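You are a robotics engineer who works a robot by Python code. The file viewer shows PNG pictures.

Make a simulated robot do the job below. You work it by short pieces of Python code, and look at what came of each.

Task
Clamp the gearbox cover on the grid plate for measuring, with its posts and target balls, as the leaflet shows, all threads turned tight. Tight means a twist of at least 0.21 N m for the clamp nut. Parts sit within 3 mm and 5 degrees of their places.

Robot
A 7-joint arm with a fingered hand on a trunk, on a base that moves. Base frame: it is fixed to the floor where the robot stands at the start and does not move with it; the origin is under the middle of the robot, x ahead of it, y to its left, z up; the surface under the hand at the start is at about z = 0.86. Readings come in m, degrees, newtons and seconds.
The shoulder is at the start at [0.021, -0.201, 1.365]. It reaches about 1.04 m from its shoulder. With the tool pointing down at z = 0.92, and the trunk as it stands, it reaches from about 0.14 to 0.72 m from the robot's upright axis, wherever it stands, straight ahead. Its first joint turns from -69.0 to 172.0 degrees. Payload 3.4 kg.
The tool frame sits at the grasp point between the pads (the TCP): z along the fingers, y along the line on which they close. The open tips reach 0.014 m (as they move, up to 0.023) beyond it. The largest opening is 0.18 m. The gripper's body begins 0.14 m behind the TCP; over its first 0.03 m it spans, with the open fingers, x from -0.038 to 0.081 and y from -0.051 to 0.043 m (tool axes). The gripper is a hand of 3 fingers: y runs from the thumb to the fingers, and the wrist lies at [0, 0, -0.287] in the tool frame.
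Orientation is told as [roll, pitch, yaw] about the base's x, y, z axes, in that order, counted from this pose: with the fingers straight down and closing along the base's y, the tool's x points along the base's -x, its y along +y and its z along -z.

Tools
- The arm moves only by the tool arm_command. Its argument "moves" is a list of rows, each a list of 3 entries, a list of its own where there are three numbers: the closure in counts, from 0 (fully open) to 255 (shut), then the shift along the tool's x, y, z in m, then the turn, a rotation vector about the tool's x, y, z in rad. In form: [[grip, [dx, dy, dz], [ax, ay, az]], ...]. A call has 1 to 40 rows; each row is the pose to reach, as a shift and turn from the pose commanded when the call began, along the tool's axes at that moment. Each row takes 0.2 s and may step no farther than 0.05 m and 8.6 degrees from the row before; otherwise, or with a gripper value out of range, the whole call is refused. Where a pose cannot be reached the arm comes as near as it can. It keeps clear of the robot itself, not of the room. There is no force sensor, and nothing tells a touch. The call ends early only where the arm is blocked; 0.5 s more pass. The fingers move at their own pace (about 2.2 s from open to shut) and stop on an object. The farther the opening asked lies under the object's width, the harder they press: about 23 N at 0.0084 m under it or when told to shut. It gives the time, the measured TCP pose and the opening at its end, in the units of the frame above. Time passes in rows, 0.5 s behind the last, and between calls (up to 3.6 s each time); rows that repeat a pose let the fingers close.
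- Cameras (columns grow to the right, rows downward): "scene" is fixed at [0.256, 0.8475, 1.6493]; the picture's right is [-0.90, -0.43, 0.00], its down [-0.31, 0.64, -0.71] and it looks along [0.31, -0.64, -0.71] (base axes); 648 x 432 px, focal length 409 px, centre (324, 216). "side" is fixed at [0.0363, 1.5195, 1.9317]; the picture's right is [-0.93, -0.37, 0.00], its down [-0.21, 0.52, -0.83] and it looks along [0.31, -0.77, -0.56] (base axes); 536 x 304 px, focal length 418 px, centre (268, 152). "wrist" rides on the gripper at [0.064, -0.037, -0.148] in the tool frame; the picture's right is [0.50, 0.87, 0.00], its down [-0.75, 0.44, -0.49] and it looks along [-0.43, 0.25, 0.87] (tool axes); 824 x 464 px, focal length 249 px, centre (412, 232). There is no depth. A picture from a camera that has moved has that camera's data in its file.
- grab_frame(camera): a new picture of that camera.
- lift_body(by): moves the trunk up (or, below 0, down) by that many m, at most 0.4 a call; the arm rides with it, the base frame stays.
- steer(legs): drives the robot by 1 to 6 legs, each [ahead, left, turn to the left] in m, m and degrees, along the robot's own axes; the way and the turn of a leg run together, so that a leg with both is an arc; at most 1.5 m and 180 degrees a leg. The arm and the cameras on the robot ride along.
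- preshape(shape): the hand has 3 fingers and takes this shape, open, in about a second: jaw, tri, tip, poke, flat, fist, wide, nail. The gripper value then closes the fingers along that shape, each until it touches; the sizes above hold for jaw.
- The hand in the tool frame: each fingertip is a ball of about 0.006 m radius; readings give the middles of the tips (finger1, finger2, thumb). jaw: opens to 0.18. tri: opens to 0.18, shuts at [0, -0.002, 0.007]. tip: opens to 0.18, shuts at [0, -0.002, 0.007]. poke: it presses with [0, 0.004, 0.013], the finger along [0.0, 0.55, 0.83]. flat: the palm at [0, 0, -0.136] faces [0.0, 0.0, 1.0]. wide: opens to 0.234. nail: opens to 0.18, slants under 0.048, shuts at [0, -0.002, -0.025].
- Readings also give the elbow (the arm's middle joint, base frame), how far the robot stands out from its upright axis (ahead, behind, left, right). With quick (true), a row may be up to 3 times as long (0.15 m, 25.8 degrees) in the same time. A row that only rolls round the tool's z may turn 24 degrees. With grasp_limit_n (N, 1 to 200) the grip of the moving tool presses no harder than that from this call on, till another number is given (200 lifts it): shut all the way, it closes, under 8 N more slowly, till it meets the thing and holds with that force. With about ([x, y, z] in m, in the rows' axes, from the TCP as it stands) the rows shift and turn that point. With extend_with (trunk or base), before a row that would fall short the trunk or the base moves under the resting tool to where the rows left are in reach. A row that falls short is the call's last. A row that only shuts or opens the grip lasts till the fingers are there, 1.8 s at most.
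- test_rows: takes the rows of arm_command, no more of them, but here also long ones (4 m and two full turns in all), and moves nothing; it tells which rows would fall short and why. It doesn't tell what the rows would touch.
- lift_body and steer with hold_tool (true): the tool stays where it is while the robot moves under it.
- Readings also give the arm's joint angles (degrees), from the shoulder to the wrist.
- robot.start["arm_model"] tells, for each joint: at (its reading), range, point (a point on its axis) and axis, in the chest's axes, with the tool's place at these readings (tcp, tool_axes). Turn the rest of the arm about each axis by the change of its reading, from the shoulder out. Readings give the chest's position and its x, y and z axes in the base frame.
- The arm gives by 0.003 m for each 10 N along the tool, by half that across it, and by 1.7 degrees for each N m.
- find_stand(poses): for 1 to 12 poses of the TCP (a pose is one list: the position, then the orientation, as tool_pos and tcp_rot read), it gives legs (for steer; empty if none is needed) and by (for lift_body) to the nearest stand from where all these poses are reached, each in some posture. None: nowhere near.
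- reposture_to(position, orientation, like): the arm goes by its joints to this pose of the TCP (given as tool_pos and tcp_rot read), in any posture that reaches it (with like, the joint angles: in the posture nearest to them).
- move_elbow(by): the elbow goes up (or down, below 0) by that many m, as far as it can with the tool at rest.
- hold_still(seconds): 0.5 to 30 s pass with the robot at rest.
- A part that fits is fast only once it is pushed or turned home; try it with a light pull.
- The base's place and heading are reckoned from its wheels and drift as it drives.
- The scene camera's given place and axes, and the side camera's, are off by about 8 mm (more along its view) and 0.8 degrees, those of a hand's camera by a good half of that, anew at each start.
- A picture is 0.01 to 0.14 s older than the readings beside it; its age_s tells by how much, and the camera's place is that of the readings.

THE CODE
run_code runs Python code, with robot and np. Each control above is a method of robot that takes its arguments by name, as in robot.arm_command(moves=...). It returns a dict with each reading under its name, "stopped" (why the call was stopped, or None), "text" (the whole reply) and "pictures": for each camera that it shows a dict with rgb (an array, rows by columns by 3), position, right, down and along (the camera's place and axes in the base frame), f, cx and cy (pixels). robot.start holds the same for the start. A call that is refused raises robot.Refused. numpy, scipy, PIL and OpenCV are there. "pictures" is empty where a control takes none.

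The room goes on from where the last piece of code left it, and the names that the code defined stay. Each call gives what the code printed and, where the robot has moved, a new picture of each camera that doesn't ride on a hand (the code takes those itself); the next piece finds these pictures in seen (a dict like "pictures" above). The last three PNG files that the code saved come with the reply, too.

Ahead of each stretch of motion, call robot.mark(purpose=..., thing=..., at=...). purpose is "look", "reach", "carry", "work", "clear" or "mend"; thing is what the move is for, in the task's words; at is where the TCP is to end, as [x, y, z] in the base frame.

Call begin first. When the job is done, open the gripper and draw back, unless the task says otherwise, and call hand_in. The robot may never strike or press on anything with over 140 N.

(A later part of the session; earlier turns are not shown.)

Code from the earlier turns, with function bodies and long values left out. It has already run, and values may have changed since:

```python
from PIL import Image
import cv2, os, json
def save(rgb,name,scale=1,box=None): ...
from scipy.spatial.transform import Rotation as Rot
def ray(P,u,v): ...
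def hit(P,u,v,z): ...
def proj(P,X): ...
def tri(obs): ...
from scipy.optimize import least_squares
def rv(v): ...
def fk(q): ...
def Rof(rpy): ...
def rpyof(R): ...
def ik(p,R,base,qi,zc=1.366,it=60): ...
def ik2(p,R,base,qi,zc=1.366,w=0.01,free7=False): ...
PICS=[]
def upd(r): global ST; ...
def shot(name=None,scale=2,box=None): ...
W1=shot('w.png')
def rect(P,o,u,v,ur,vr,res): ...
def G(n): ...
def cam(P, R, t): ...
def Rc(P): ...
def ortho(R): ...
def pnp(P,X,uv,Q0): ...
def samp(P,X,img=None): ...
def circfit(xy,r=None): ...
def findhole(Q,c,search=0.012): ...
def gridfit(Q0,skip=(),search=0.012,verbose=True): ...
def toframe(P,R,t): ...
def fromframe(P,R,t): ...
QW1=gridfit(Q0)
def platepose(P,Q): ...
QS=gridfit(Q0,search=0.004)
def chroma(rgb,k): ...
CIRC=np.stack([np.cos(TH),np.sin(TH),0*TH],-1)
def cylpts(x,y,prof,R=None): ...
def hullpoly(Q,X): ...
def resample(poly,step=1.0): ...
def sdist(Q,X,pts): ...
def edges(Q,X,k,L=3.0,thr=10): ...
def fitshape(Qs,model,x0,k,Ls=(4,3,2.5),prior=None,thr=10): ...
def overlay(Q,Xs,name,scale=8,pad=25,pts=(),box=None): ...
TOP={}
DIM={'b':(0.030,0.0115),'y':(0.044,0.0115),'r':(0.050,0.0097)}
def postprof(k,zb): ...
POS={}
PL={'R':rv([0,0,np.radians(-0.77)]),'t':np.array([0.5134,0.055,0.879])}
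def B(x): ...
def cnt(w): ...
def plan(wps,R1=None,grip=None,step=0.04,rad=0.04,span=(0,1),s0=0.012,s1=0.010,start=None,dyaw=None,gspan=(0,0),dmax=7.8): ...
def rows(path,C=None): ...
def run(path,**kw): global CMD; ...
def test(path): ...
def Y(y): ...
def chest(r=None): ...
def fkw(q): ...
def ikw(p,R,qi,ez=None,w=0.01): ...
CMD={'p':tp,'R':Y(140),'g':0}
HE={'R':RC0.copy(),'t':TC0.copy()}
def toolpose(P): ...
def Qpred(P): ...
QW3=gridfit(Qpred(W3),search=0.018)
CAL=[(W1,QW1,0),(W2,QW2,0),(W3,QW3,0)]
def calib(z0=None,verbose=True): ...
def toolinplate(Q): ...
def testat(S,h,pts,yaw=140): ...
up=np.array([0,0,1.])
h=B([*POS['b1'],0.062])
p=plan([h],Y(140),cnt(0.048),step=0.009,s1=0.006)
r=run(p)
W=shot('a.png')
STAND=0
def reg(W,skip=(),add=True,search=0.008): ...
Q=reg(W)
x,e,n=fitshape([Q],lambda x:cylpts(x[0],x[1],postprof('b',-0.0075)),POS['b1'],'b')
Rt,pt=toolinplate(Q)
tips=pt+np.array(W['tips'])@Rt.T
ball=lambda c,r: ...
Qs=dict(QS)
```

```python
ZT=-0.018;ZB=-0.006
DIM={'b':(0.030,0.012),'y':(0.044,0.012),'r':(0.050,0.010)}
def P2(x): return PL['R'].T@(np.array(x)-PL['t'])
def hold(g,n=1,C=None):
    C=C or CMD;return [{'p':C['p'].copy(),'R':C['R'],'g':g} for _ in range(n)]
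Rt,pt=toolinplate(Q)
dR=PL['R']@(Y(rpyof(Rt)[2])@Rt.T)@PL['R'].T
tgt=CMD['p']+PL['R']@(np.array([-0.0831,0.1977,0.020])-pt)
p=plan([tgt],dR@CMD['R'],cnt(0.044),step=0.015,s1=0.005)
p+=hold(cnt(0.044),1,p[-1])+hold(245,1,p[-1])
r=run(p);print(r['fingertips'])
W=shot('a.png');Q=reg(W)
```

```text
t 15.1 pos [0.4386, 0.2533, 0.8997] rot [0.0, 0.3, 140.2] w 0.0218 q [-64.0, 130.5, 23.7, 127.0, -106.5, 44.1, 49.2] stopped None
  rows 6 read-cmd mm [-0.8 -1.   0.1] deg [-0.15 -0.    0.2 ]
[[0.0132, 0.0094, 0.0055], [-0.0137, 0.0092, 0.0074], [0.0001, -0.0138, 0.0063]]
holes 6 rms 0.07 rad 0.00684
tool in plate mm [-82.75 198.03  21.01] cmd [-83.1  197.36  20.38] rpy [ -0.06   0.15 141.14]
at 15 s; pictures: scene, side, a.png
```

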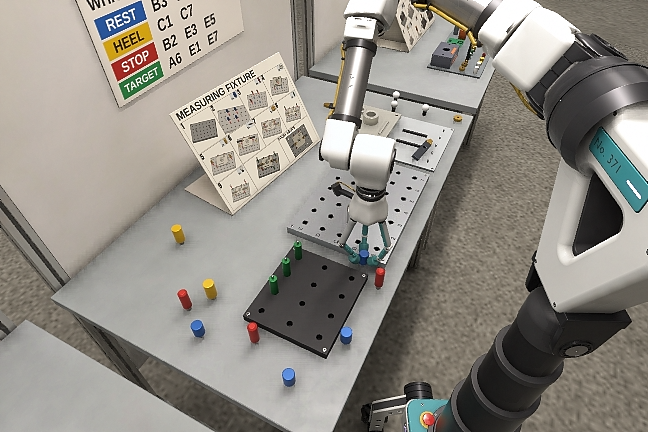

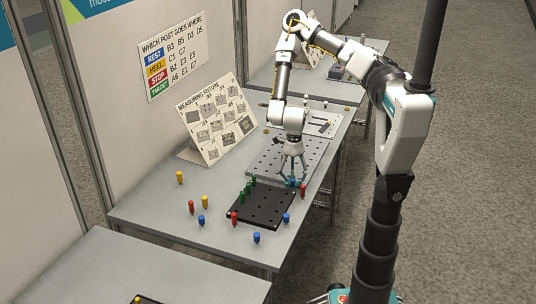

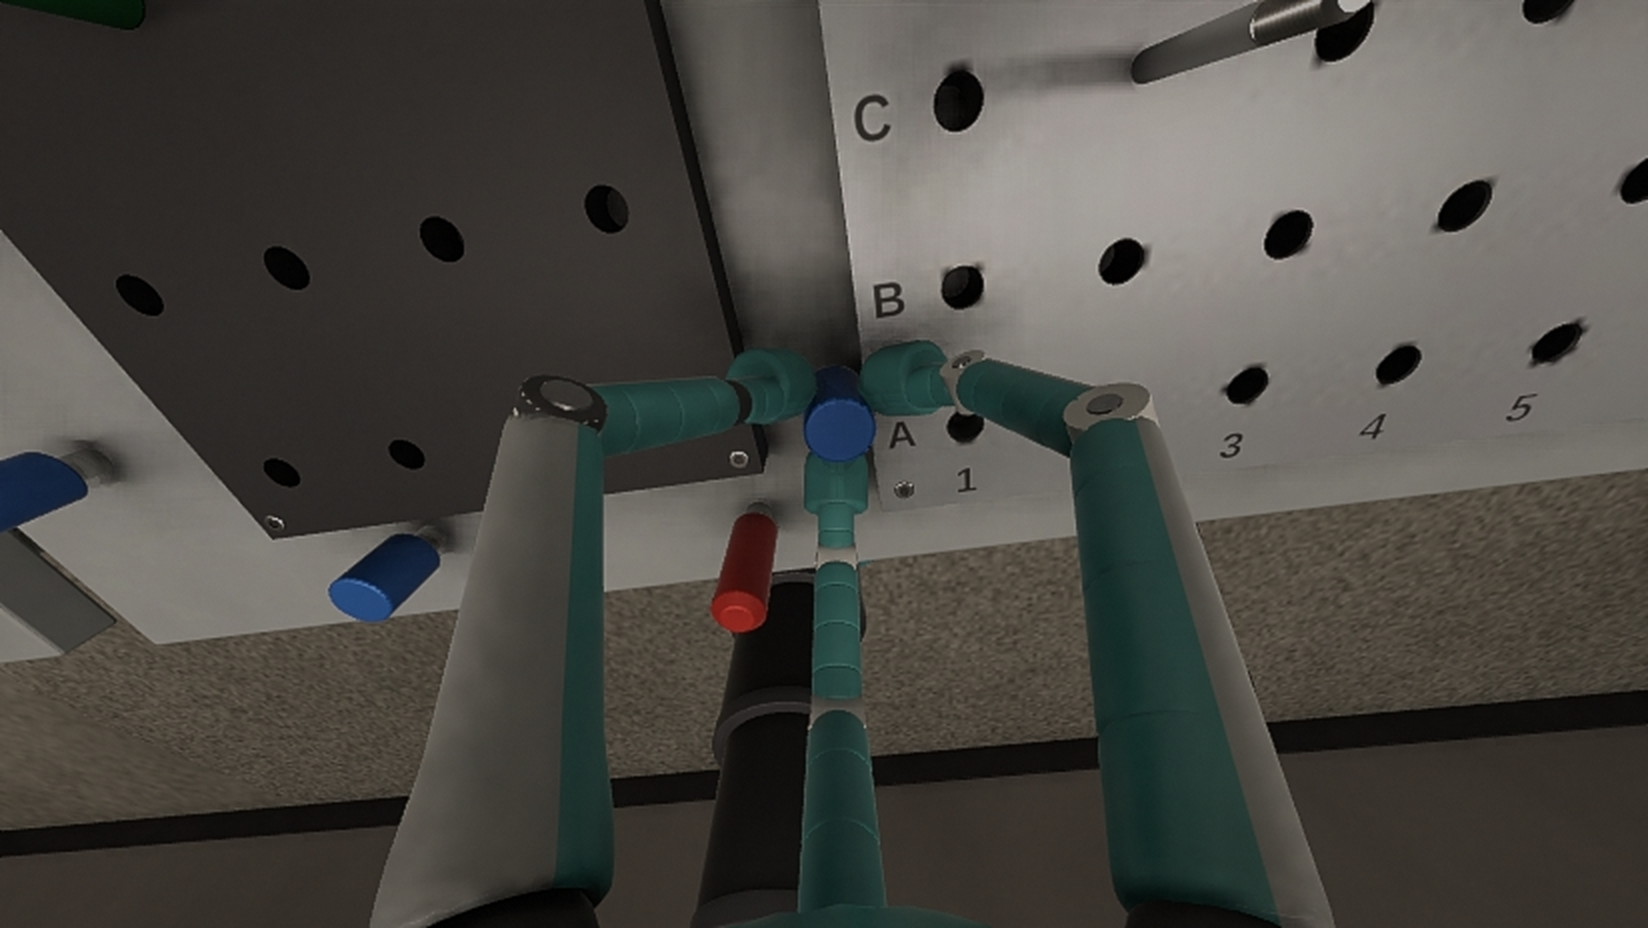

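```python
def CT(P): return cam(P,HE['R'],HE['t'])   # wrist camera in the tool frame
e1=np.array([0.866,0.5,0]);n1=np.array([0.5,-0.866,0])
for w,pp in [(0.18,[(1259,373),(1176,269)]),(0.048,[(1159,390),(1011,339)]),(0.0218,[(1104,403),(962,360)])]:
    o=[]
    for (u,v),off in zip(pp,[0.008,0.0065]):
        a,d=ray(CT(W),u/2,v/2);X=a+d*(off-a@n1)/(d@n1);o.append((round(X@e1,4),round(X[2],4)))
    print(w,o)
# outline points of the pad of finger 1 in its mid plane
for u,v in[(862,385),(920,412),(945,345)]:
    a,d=ray(CT(W),u/2,v/2);X=a+d*(0-a@n1)/(d@n1);print(X@e1,X[2])
save(W['rgb'],'a.png',10,(340,150,520,290))
save(seen['scene']['rgb'],'b.png',14,(325,195,405,295))
```

```text
0.18 [(np.float64(0.0764), np.float64(-0.0786)), (np.float64(0.0935), np.float64(-0.0282))]
0.048 [(np.float64(0.0658), np.float64(-0.0719)), (np.float64(0.0569), np.float64(-0.0203))]
0.0218 [(np.float64(0.0584), np.float64(-0.0685)), (np.float64(0.0439), np.float64(-0.0176))]
0.012044155824771524 0.0206584952376255
0.027682281020597933 -0.021437895130208717
0.0435397737063236 0.016814554665229547
at 15 s; pictures: a.png, b.png
```

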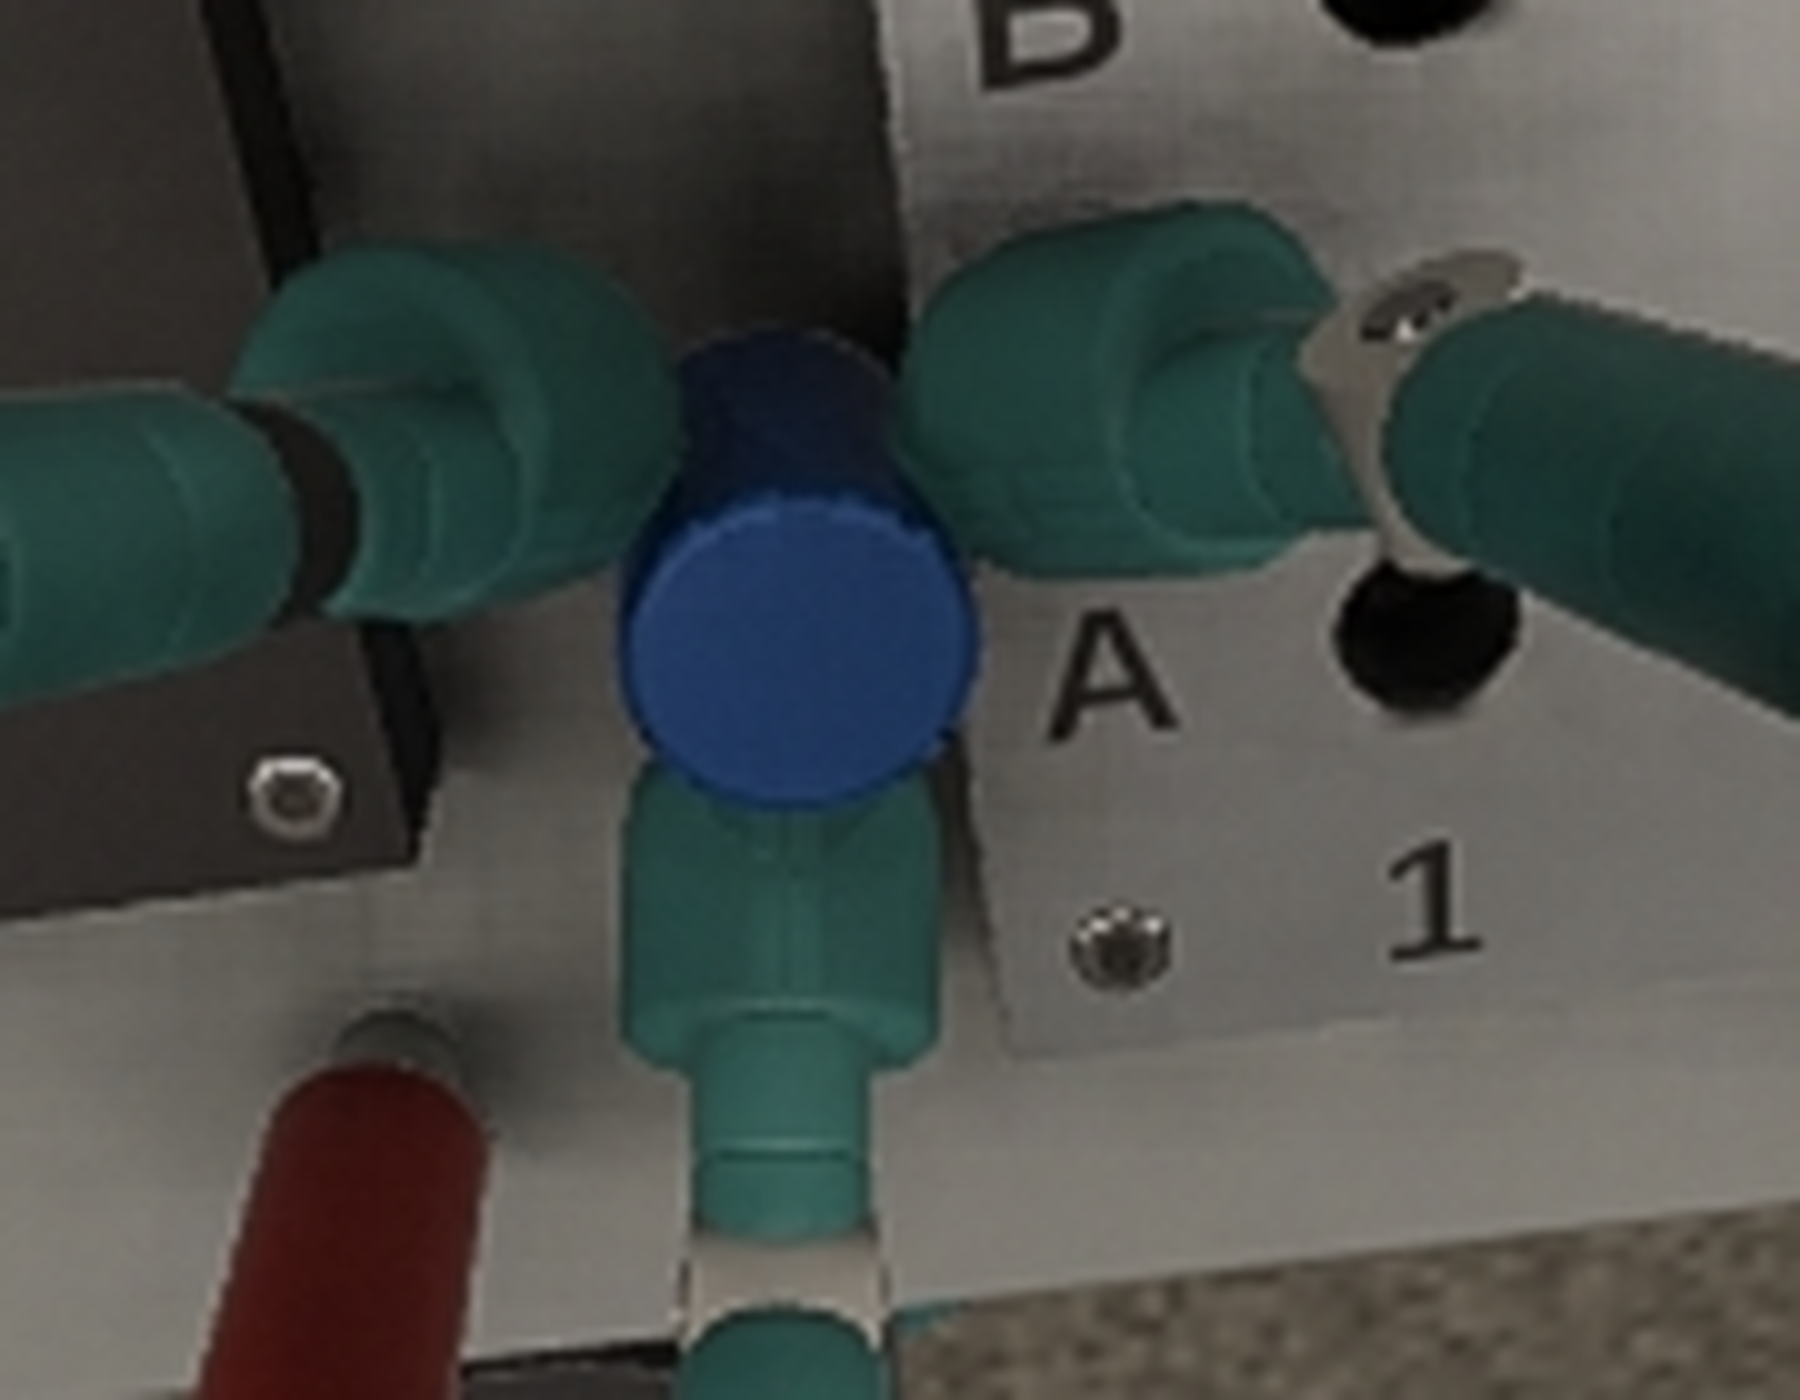

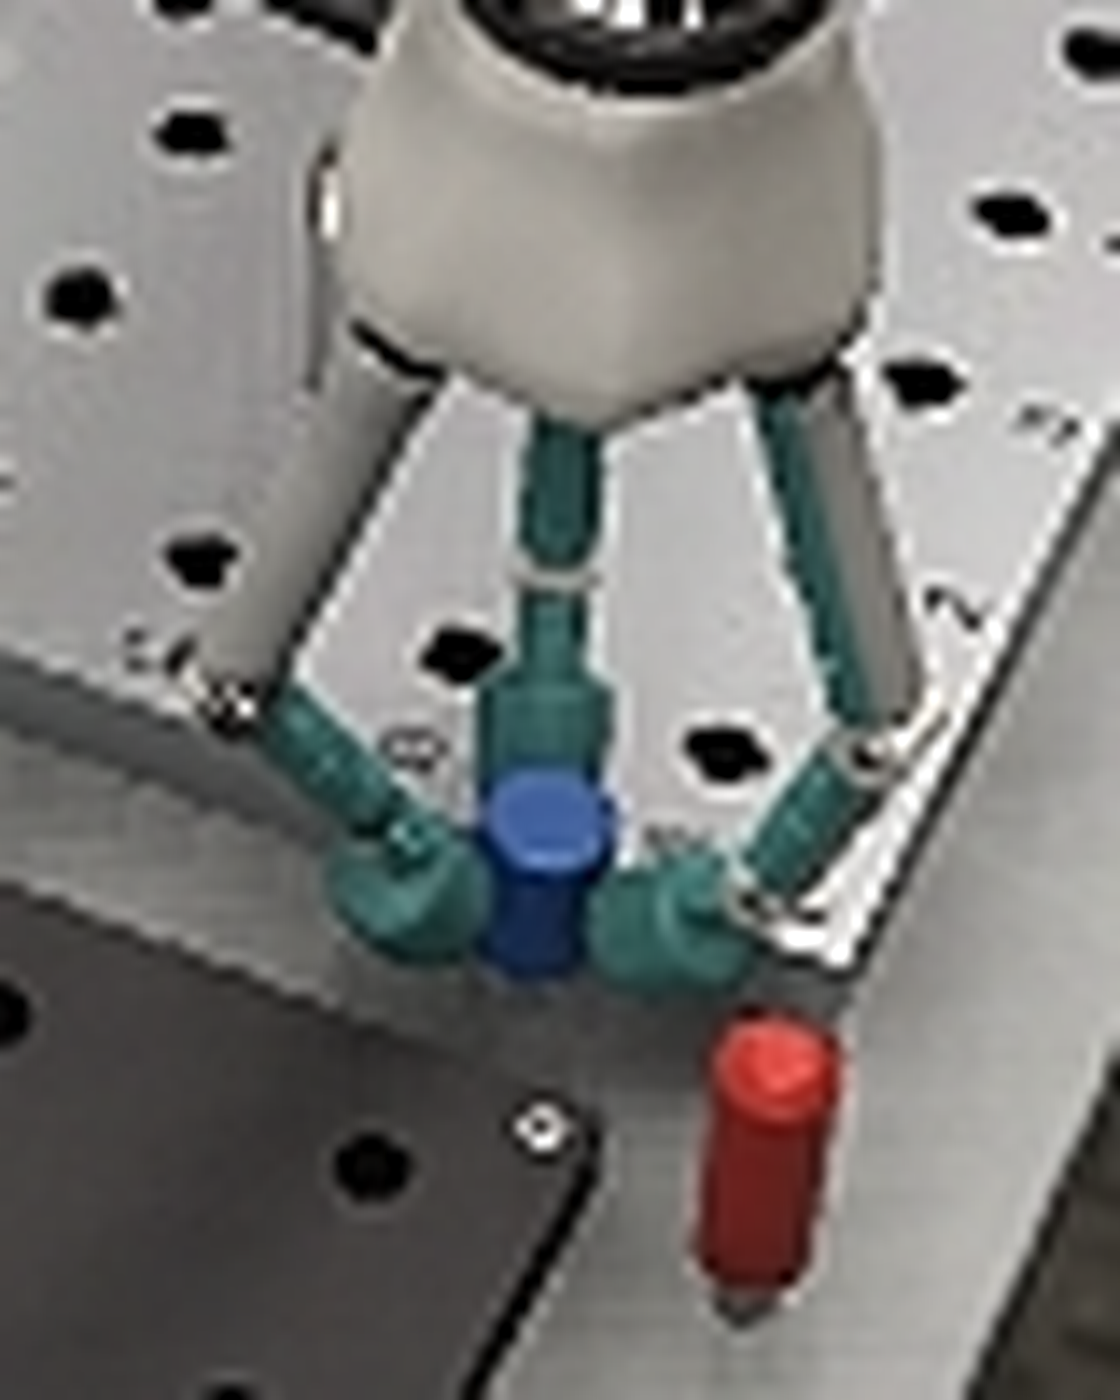

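```python
EF=[np.array([0.866,0.5,0]),np.array([-0.866,0.5,0]),np.array([0,-1.,0])]
def padpts(i,tip,sl,rp=0.0115,off=0.0055,l0=0.018,l1=0.002,rr=0.004):
    e=EF[i];n=np.cross([0,0,1],e);d=-e*np.sin(sl)+up*np.cos(sl);o=e*np.cos(sl)+up*np.sin(sl)
    prof=[(-l0,rp)]+[(l1-rr+rr*np.sin(a),rp-rr+rr*np.cos(a)) for a in np.linspace(0,1.57,4)]
    X=np.vstack([tip+o*off+d*l+r*(CIRC[::2,:1]*o+CIRC[::2,1:2]*n) for l,r in prof])
    return X
def tealedges(Q,X,L=3):
    p,nm=resample(hullpoly(Q,X));ts=np.arange(-L,L+.01,0.25)
    uv=(p[:,None,:]+nm[:,None,:]*ts[None,:,None]-0.5).astype(np.float32)
    C=cv2.remap(np.asarray(Q['rgb']).astype(np.float32),uv[...,0],uv[...,1],cv2.INTER_LINEAR);I=(C[...,1]-C[...,0])/(C.sum(-1)+10)
    out=[]
    for i in range(len(p)):
        a,b=I[i,:3].mean(),I[i,-3:].mean()
        if a<0.1 or b>0.03: continue
        co=C[i,-3:].mean(0);dv=C[i,:3].mean(0)-co;J=(C[i]-co)@dv/(dv@dv);n=np.where(J>0.5)[0][-1]
        if n<len(ts)-1: out.append(p[i]+nm[i]*(ts[n]+0.25*(J[n]-0.5)/(J[n]-J[n+1])))
    return np.array(out).reshape(-1,2)
Rt,pt=toolinplate(Q);Qs=dict(QS);Qs['rgb']=seen['scene']['rgb'];QsT=toframe(Qs,Rt,pt)
W4=PICS[4];Q4=CAL[3][1]
sets=[(CT(W1),np.array(W1['tips']),0),(CT(W4),np.array(W4['tips']),1),(CT(W),np.array(W['tips']),2),(QsT,np.array(W['tips']),2)]
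x=np.array([0.0,0.5,0.75,0.0115,0.0055,0.018,0.002,0,0,0])
mod=lambda x,i,T,s:np.vstack([padpts(i,T[i]+x[7:10],x[s],*x[3:7]),ball(T[i]+x[7:10],0.006)[::6]])
for L in (5,4,3,2.5):
    E=[[tealedges(C,mod(x,i,T,s),L) for i in range(3)] for C,T,s in sets]
    f=lambda x:np.concatenate([sdist(C,mod(x,i,T,s),E[j][i]) for j,(C,T,s) in enumerate(sets) for i in range(3) if len(E[j][i])]+[x[7:10]/0.002])
    s_=least_squares(f,x,loss='cauchy',f_scale=0.7,x_scale=[.1,.1,.1]+[.001]*7,max_nfev=15);x=s_.x
print(np.degrees(x[:3]),x[3:],np.median(np.abs(s_.fun)));PADX=x.copy()
for C,T,s in sets[:3]: print(s,[round(mod(x,i,T,s)[:,2].max(),4) for i in range(3)])
overlay(sets[2][0],[mod(x,i,sets[2][1],2) for i in range(3)],'a.png',8,15)
overlay(sets[3][0],[mod(x,i,sets[3][1],2) for i in range(3)],'b.png',14,15);
```

```text
[-6.7241 22.7428 29.6008] [0.0115 0.0057 0.0191 0.001  0.0004 0.0003 0.0035] 0.439639198286784
0 [np.float64(0.0168), np.float64(0.016), np.float64(0.0164)]
1 [np.float64(0.017), np.float64(0.0169), np.float64(0.0161)]
2 [np.float64(0.0169), np.float64(0.0188), np.float64(0.0177)]
at 15 s; pictures: a.png, b.png
```

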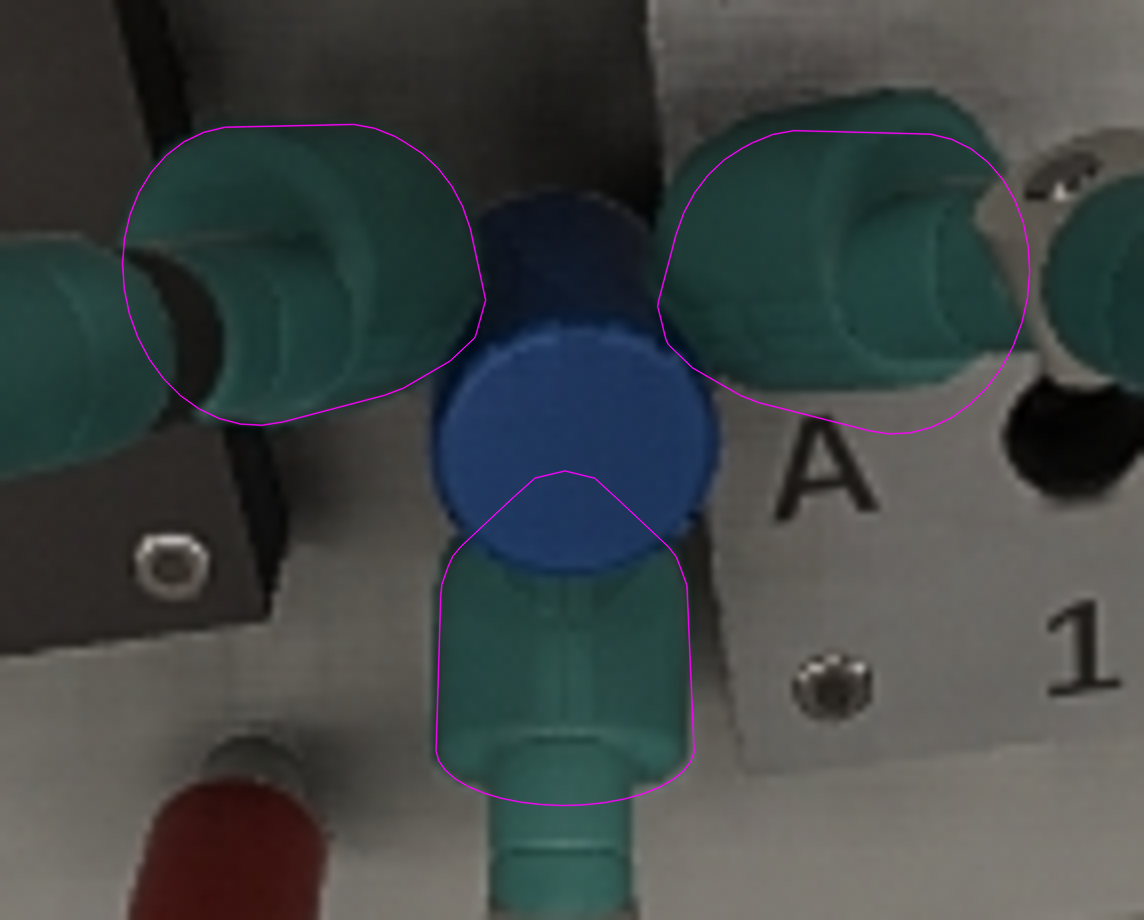

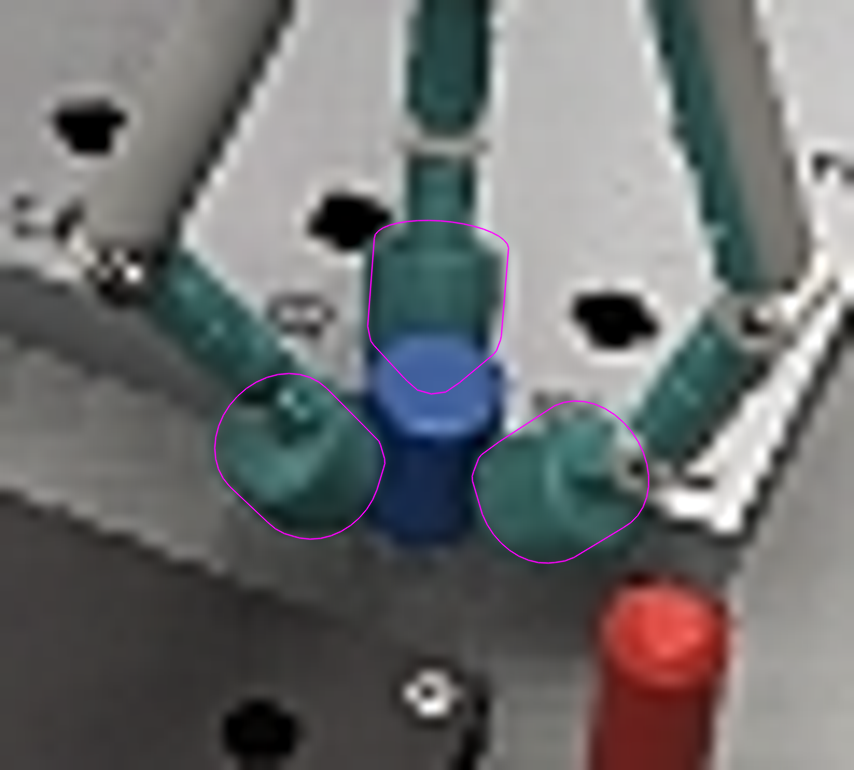

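```python
OBS={'C2':(0,0.1,0.061,0.004),'C6':(0,-0.1,0.061,0.004)}
for k in POS:
    if k!='b1': OBS[k]=(*POS[k],ZB+DIM[k[0]][0],DIM[k[0]][1])
for k in ['g1','g2','g3']: OBS[k]=(*TOP[k][:2],0.058,0.009)
def handpts(w):
    rt=w/2+0.005;ch=[(rt+0.003,0.008,0.010),(rt+0.010,0.006,0.012),(rt+0.017,-0.005,0.012),(rt+0.028-max(0,rt-0.03)*0.4,-0.018,0.010),(min(0.078,0.058+(rt-0.016)*0.5),-0.069,0.012)]
    ch=np.array(ch);t=np.linspace(0,4,25);c=np.stack([np.interp(t,range(5),ch[:,i]) for i in range(3)],-1)
    return np.vstack([np.c_[c[:,:1]*e+c[:,1:2]*up,c[:,2]] for e in EF])
def clear(path,w=None,held=None,ign=()):
    best={};pth=[CMD]+list(path)
    for a,b in zip(pth[:-1],pth[1:]):
        for t in (0.25,0.5,0.75,1):
            H=handpts(w if w is not None else 0.18*(1-max(0,min(a['g'],b['g']))/255))
            if held is not None: H=np.vstack([H,held])
            R=rv(t*Rot.from_matrix(b['R']@a['R'].T).as_rotvec())@a['R'];X=(a['p']+t*(b['p']-a['p'])+H[:,:3]@R.T-PL['t'])@PL['R']
            for k,(x,y,zt,r) in OBS.items():
                if k in ign: continue
                d=(np.hypot(np.maximum(0,np.hypot(X[:,0]-x,X[:,1]-y)-r),np.maximum(0,X[:,2]-zt))-H[:,3]).min()
                best[k]=min(best.get(k,1),d)
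    print('clearance mm',{k:round(v*1000) for k,v in sorted(best.items(),key=lambda a:a[1])[:4]});return min(best.values())
def heldpost(top,L,r): return np.array([[0,0,z,r] for z in np.linspace(top+r*.5,top+L-r*.5,6)])
LEV=CMD['R']@Y(rpyof(CMD['R'])[2]).T
def YP(psi): return PL['R']@Y(psi)
tgt=B(G('B3')+[0,0,0.047]);c=CMD['p']
p=plan([c+0.055*up,tgt+0.03*up,tgt],LEV@YP(165)@np.eye(3),rad=0.03,span=(0.2,0.8),step=0.03,s0=0.008,s1=0.006)
clear(p,0.022,heldpost(-0.003,0.042,0.012));print(test(p).split('\n')[0])
robot.mark(purpose='carry',thing='rest post',at=[float(a) for a in B(G('B3')+0.027*up)])
r=run(p);print(r['fingertips'])
W=shot('a.png');Q=reg(W)
```

```text
clearance mm {'r1': 18, 'C2': 26, 'g1': 92, 'C6': 104}
every row is in reach
t 17.6 pos [0.4713, 0.1061, 0.9258] rot [-0.1, 0.3, 164.0] w 0.0222 q [-19.3, 111.0, -22.2, 124.2, -97.4, 43.9, -12.4] stopped None
  rows 10 read-cmd mm [ 1.  -0.3 -0.1] deg [-0.08 -0.15 -0.15]
[[0.0132, 0.0094, 0.0055], [-0.0138, 0.0078, 0.0062], [0.0001, -0.0138, 0.0063]]
holes 15 rms 0.108 rad 0.00684
tool in plate mm [-49.92  50.04  46.52] cmd [-50.  50.  47.] rpy [ -0.06   0.23 164.84]
at 18 s; pictures: scene, side, a.png
```

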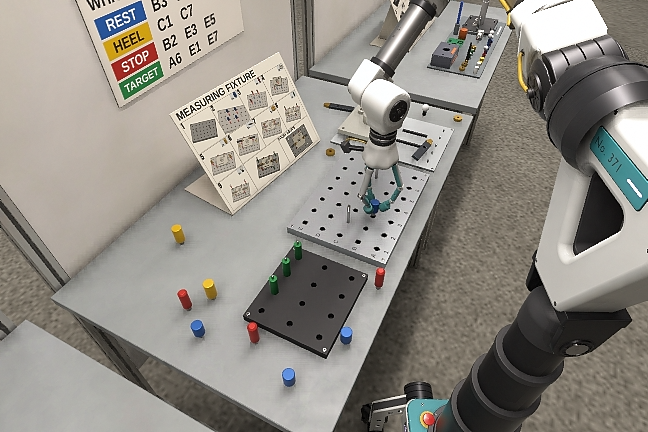

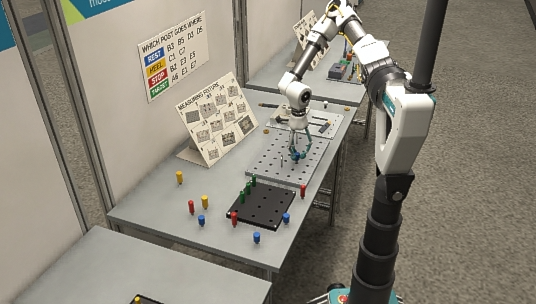

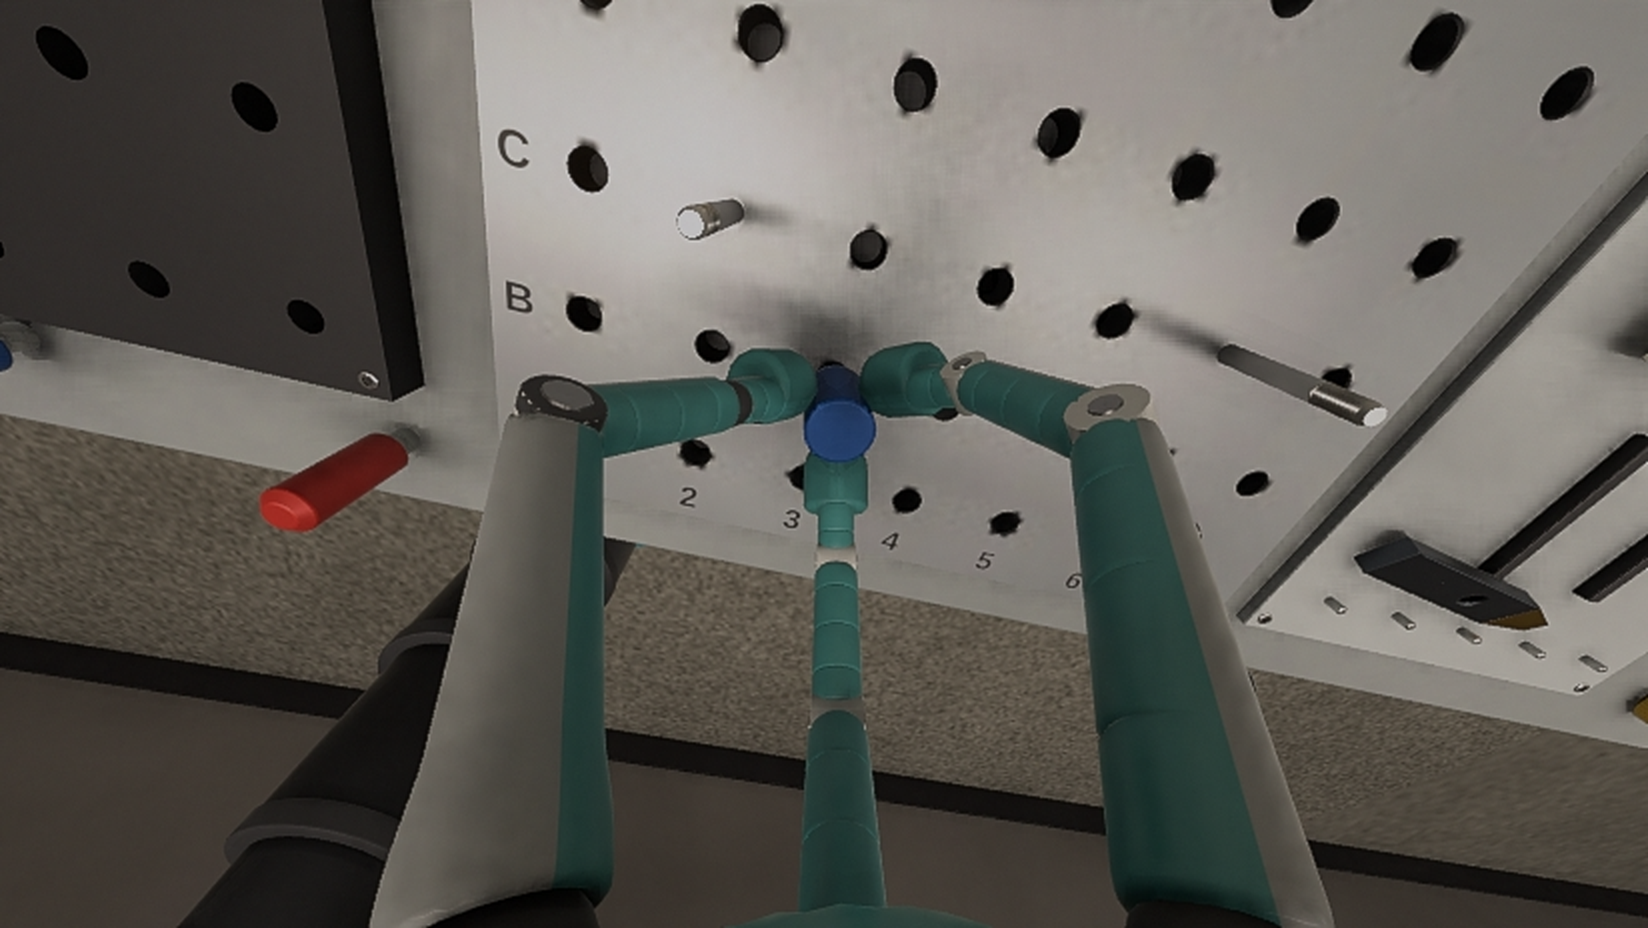

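```python
def colness(C,k):
    R,Gc,Bl=C[...,0],C[...,1],C[...,2];s=C.sum(-1)+15
    return {'b':(Bl-np.maximum(R,Gc))/s,'r':(R-np.maximum(Gc,Bl))/s,'y':(np.minimum(R,Gc)-Bl)/s,'g':(Gc-np.maximum(R,Bl))/s}[k]
def edges2(Q,X,k,L=3.0,tealok=None,step=0.7):
    p,nm=resample(hullpoly(Q,X),step);ts=np.arange(-L,L+.01,0.25)
    uv=(p[:,None,:]+nm[:,None,:]*ts[None,:,None]-0.5).astype(np.float32)
    C=cv2.remap(np.asarray(Q['rgb']).astype(np.float32),uv[...,0],uv[...,1],cv2.INTER_LINEAR);I=colness(C,k);out=[]
    for i in range(len(p)):
        a,b=I[i,:3].mean(),I[i,-3:].mean();co=C[i,-3:].mean(0)
        if a<0.085 or b>0.065 or a-b<0.06: continue
        if (co[1]-co[0])/(co.sum()+10)>0.06 and not(tealok is not None and tealok(p[i])): continue
        dv=C[i,:3].mean(0)-co;J=(C[i]-co)@dv/(dv@dv);n=np.where(J>0.5)[0][-1]
        if n<len(ts)-1: out.append(p[i]+nm[i]*(ts[n]+0.25*(J[n]-0.5)/(J[n]-J[n+1])))
    return np.array(out).reshape(-1,2)
def postX(k,x):  # x: body-bottom centre, tilt x,y
    R=rv([x[3],x[4],0]);return cylpts(0,0,postprof(k,0))@R.T+x[:3]
def fitheld(Q,k,ztop,Qs=None,zs=0.0006,name='a.png'):
    Rt,pt=toolinplate(Q);h=DIM[k][0];b=pt+Rt@[0,0.001,ztop+h];x=np.r_[b,0,0];z0=b[2]
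    vtop=proj(Q,b+h*up)[1]
    for L in (4,3,2.25,2.25):
        E=edges2(Q,postX(k,x),k,L,lambda p:p[1]>vtop-4);Es=edges2(Qs,postX(k,x),k,min(L,2.25)) if Qs else []
        def f(x):
            X=postX(k,x);r=[sdist(Q,X,E),[(x[2]-z0)/zs*0.5],x[3:]/0.1]
            if len(Es): r.append(0.7*sdist(Qs,X,Es))
            return np.concatenate(r)
        s=least_squares(f,x,loss='cauchy',f_scale=0.4,x_scale=[.001]*3+[.03]*2);x=s.x
    R=rv([x[3],x[4],0]);pin=x[:3]-R@up*0.012
    print('held: bottom',np.round(x[:3]*1000,2),'tilt deg',np.round(np.degrees(x[3:]),2),'pin end',np.round(pin*1000,2),'res',round(np.median(np.abs(s.fun)),2),len(E),len(Es),'pin in tool',np.round(Rt.T@(pin-pt)*1000,2),'z0',round(z0*1000,2))
    if name:
        ims=[overlay(Q,[postX(k,x)],None,10,14)]+([overlay(Qs,[postX(k,x)],None,16,10)] if Qs else [])
        H=max(i.shape[0] for i in ims);Image.fromarray(np.hstack([np.pad(i,((0,H-i.shape[0]),(0,0),(0,0))) for i in ims])).save(name)
    return x,pin
def scene():
    Qs=dict(QS);Qs['rgb']=robot.grab_frame(camera='scene')['pictures']['scene']['rgb'];return Qs
calib()
Qs=scene()
x,pin=fitheld(Q,'b',-0.003,None,name=None)
x,pin=fitheld(Q,'b',-0.003,Qs)
```

```text
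HE deg [ 0.4618 -0.3721  0.1063] mm [-4.2752  0.6363 -2.0329] plate [ 0.1174  0.0464 -0.8385] [0.5198 0.0556 0.8788]
[[-0.05 -0.17 -0.   -0.08 -0.06  0.03]
 [ 0.15  0.28  0.59  0.01 -0.   -0.04]
 [ 0.08 -0.99 -0.59 -0.09  0.03 -0.  ]
 [ 0.11  0.29  0.36 -0.06 -0.01  0.01]
 [-0.3   0.41 -0.32  0.07  0.04  0.  ]]
held: bottom [-47.18  49.2   19.63] tilt deg [ 3.43 -8.12] pin end [-45.48  49.92   7.78] res 0.14 104 0 pin in tool [ 4.09 -1.2  38.76] z0 19.51
held: bottom [-49.47  48.32  19.79] tilt deg [ 1.03 -1.55] pin end [-49.14  48.54   7.79] res 0.23 125 20 pin in tool [ 0.91  1.09 38.72] z0 19.51
at 18 s; pictures: a.png
```

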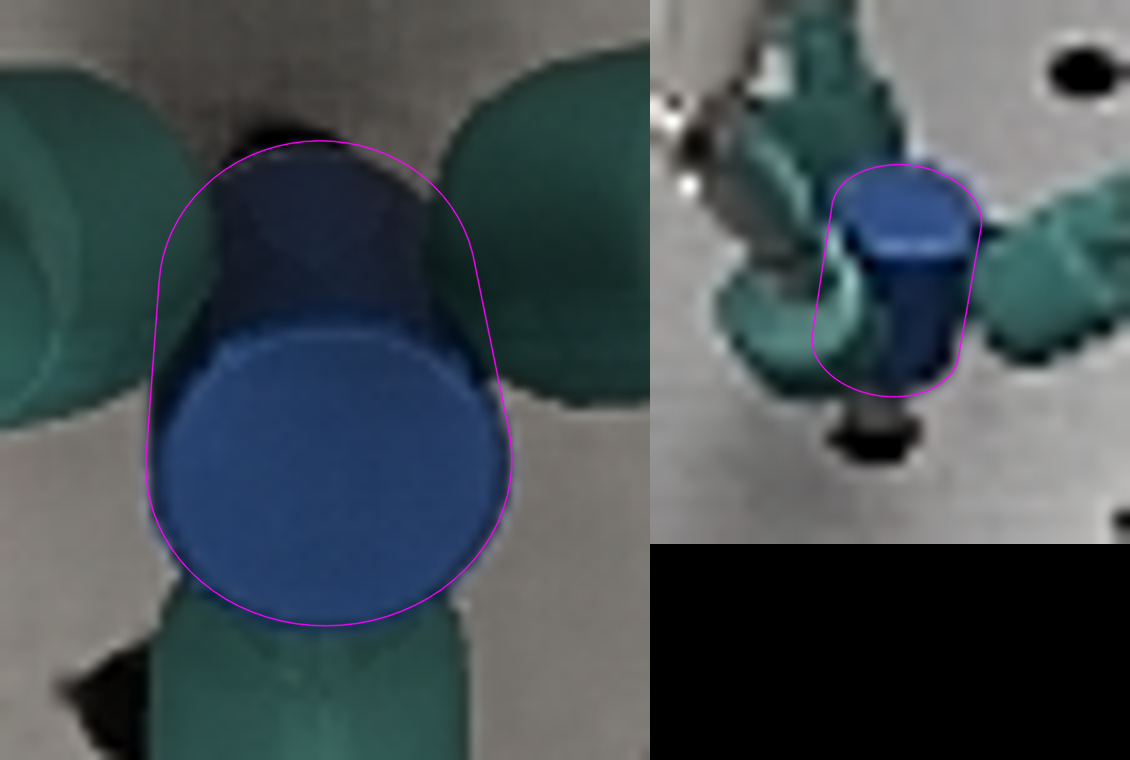

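```python
def edges2(Q,X,k,L=3.0,tealok=None,step=0.7):
    p,nm=resample(hullpoly(Q,X),step);ts=np.arange(-L,L+.01,0.25)
    uv=(p[:,None,:]+nm[:,None,:]*ts[None,:,None]-0.5).astype(np.float32)
    C=cv2.remap(np.asarray(Q['rgb']).astype(np.float32),uv[...,0],uv[...,1],cv2.INTER_LINEAR);I=colness(C,k);out=[]
    for i in range(len(p)):
        a,b=I[i,:3].mean(),I[i,-3:].mean();co=C[i,-3:].mean(0);ci=C[i,:3].mean(0)
        if a<(0.02 if k=='b' else 0.06) or b>0.065 or a-b<0.03 or np.linalg.norm(ci-co)<25: continue
        if (co[1]-co[0])/(co.sum()+10)>0.05 and not(tealok is not None and tealok(p[i])): continue
        dv=ci-co;J=(C[i]-co)@dv/(dv@dv);n=np.where(J>0.5)[0][-1]
        if n<len(ts)-1: out.append(p[i]+nm[i]*(ts[n]+0.25*(J[n]-0.5)/(J[n]-J[n+1])))
    return np.array(out).reshape(-1,2)
x,pin=fitheld(Q,'b',-0.003,None,name='b.png')
x,pin=fitheld(Q,'b',-0.003,Qs)
```

```text
held: bottom [-50.39  49.39  19.24] tilt deg [ 3.53 -0.19] pin end [-50.35  50.13   7.26] res 0.23 128 0 pin in tool [-0.67 -0.13 39.25] z0 19.51
held: bottom [-48.17  48.85  19.68] tilt deg [ 2.44 -5.17] pin end [-47.09  49.36   7.74] res 0.17 115 19 pin in tool [ 2.68 -0.25 38.79] z0 19.51
at 18 s; pictures: b.png, a.png
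```

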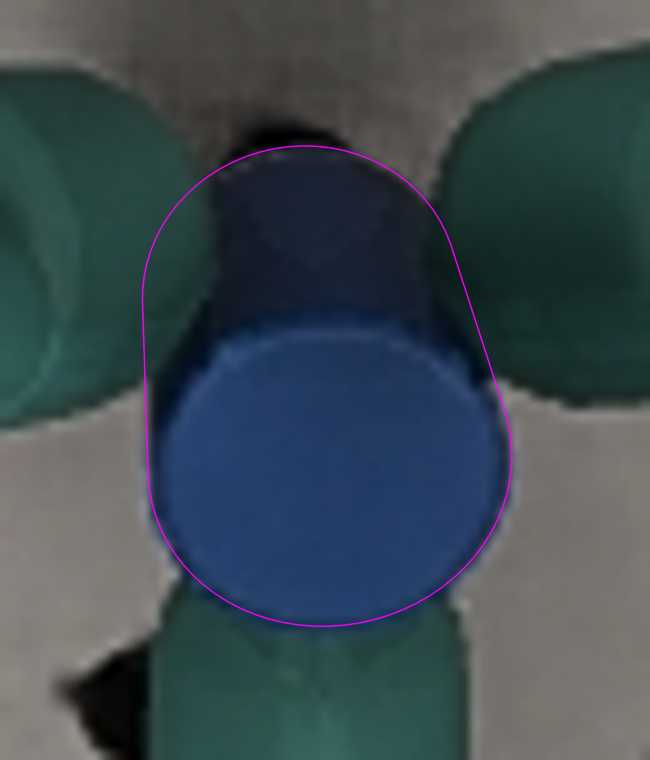

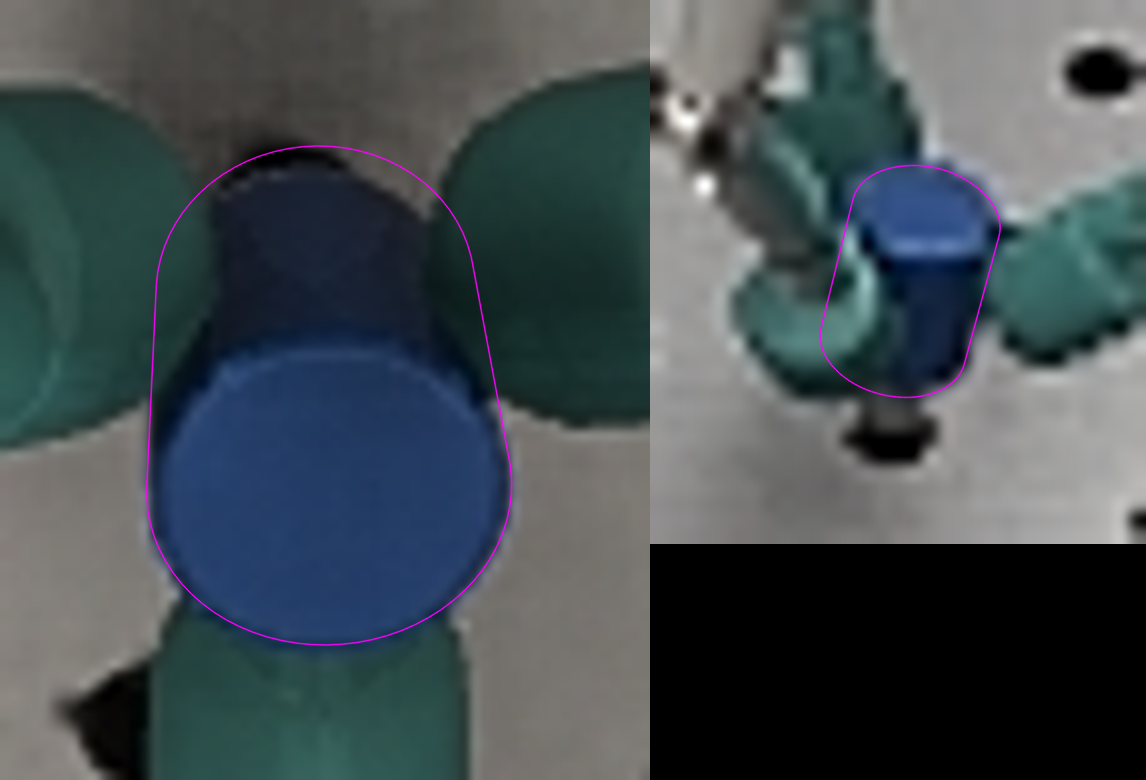

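```python
def fit2(Qs_,model,x0,k,Ls=(3,2.25,2.25),prior=None,xs=0.001):
    x=np.array(x0,float)
    for L in Ls:
        E=[edges2(Q,model(x),k,L) for Q in Qs_]
        def f(d):
            X=model(x+d*xs);r=[sdist(Q,X,e) for Q,e in zip(Qs_,E) if len(e)]
            if prior is not None: r.append(prior(x+d*xs))
            return np.concatenate(r)
        s=least_squares(f,np.zeros(len(x)),loss='cauchy',f_scale=0.4,diff_step=None,jac='3-point');x=x+s.x*xs
    return x,round(float(np.median(np.abs(s.fun))),3),[len(e) for e in E]
Q5=gridfit(Qpred(PICS[5]),search=0.005)
mm=lambda x:cylpts(x[0],x[1],[(x[3],x[4]),(x[2]-x[5],x[4]),(x[2],x[4]-x[5])])
for k,V in [('b1',[QS,QW3,Q4]),('b3',[QS,QW3,Q4]),('b2',[QS,Q5]),('r1',[QS,QW1,QW3,Q4,Q5,Q])]:
    x,e,n=fit2(V,mm,[*POS[k],ZB+DIM[k[0]][0],ZB,DIM[k[0]][1],0.001 if k[0]=='b' else 0.003],k[0]);print(k,x*1000,e,n)
    if k=='r1': xr=x
    POS[k]=x[:2]
pinm=lambda c:cylpts(c[0],c[1],[(-0.018,0.006),(-0.006,0.006)])
overlay(Q,[mm(xr),pinm(xr)],'a.png',12,10);
```

```text
holes 6 rms 0.069 rad 0.00684
b1 [-83.2792 197.462   21.5977  -6.8732  12.0949   0.1943] 0.33 [63, 117, 148]
b3 [-68.8895 525.7477  23.1881  -6.7227  11.7058   0.5094] 0.085 [75, 173, 232]
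b2 [-130.4415  399.8403   23.8034   -5.7984   11.782     0.2745] 0.084 [71, 212]
r1 [-140.9867  241.0638   45.7562   -6.5892    9.722     4.6059] 0.141 [72, 160, 115, 148, 144, 263]
at 18 s; pictures: a.png
```

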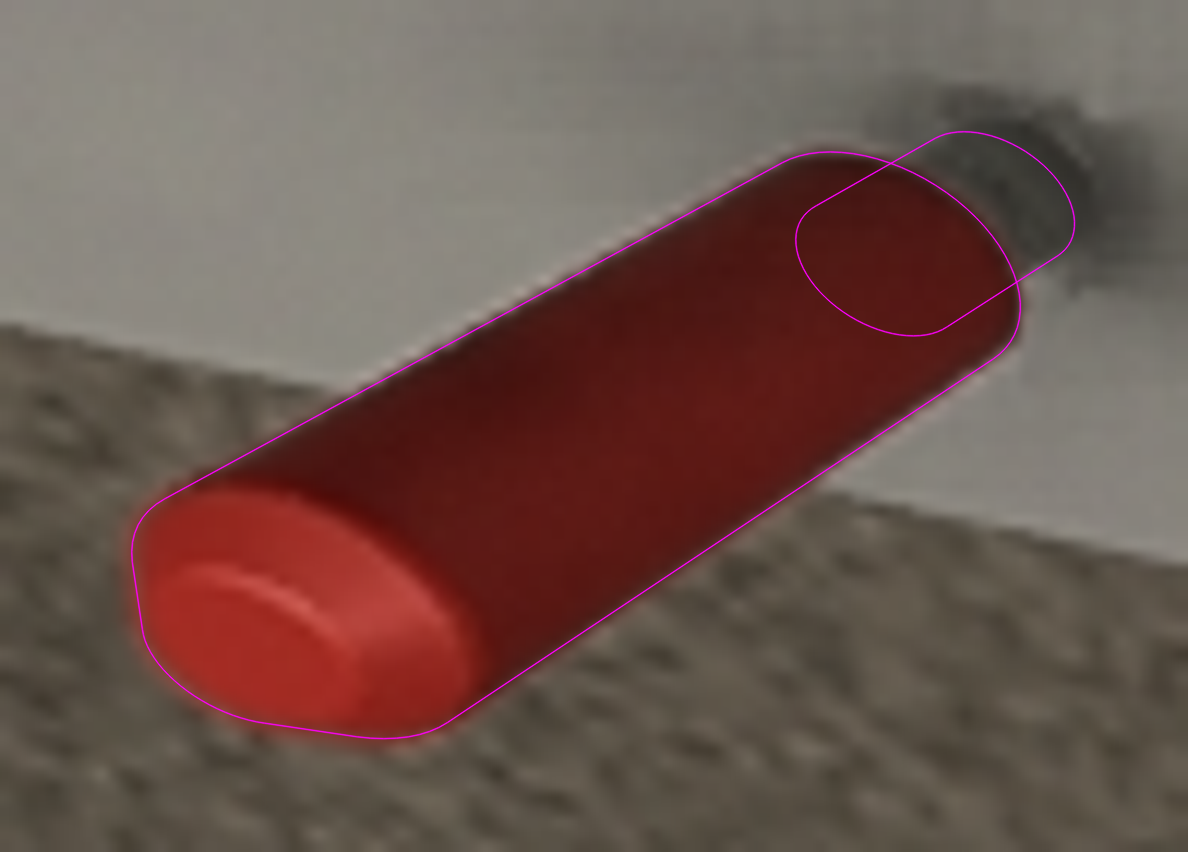

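```python
ZB=-0.0065;PINL=0.0135
DIM={'b':(0.030,0.0118),'y':(0.044,0.0118),'r':(0.052,0.0098),'g':(0.050,0.0088)}
def postprof(k,zb):
    h,r=DIM[k];c=0.0045 if k=='r' else 0.0003
    return [(zb,r),(zb+h-c,r),(zb+h,r-c)]
def fitheld(Q,k,ztop,Qs=None,zs=0.0006,name='a.png',ws=0.6):
    Rt,pt=toolinplate(Q);h=DIM[k][0];b=pt+Rt@[0,0.001,ztop+h];x=np.r_[b,0,0];z0=b[2];xs=np.array([.001]*3+[.03]*2)
    vtop=proj(Q,b+h*up)[1]
    for it,L in enumerate((4,3,2.25,2.25)):
        E=edges2(Q,postX(k,x),k,L,lambda p:p[1]>vtop-4);Es=edges2(Qs,postX(k,x),k,2.25) if (Qs and it>1) else []
        def f(d):
            y=x+d*xs;X=postX(k,y);r=[sdist(Q,X,E),np.ones(9)*(y[2]-z0)/zs*0.15,np.repeat(y[3:]/0.3,4)]
            if len(Es): r.append(ws*sdist(Qs,X,Es))
            return np.concatenate(r)
        s=least_squares(f,np.zeros(5),loss='cauchy',f_scale=0.5,jac='3-point');x=x+s.x*xs
    R=rv([x[3],x[4],0]);pin=x[:3]-R@up*PINL
    print('held: bottom',np.round(x[:3]*1000,2),'tilt deg',np.round(np.degrees(x[3:]),2),'pin end',np.round(pin*1000,2),'res',round(np.median(np.abs(s.fun)),2),len(E),len(Es),'pin in tool',np.round(Rt.T@(pin-pt)*1000,2),'z0',round(z0*1000,2))
    if name:
        pm=cylpts(0,0,[(-PINL,0.006),(0,0.006)])@R.T+x[:3]
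        ims=[overlay(Q,[postX(k,x)],None,9,14)]+([overlay(Qs,[postX(k,x),pm],None,14,8)] if Qs else [])
        H=max(i.shape[0] for i in ims);Image.fromarray(np.hstack([np.pad(i,((0,H-i.shape[0]),(0,0),(0,0))) for i in ims])).save(name)
    return x,pin
x,pin=fitheld(Q,'b',-0.0028,None,name=None)
x,pin=fitheld(Q,'b',-0.0028,Qs)
```

```text
held: bottom [-49.95  49.57  19.93] tilt deg [3.47 0.05] pin end [-49.96  50.39   6.46] res 0.21 126 0 pin in tool [-0.36 -0.48 40.06] z0 19.31
held: bottom [-49.87  49.56  20.17] tilt deg [3.35 0.18] pin end [-49.91  50.35   6.7 ] res 0.21 126 20 pin in tool [-0.31 -0.46 39.82] z0 19.31
at 18 s; pictures: a.png
```

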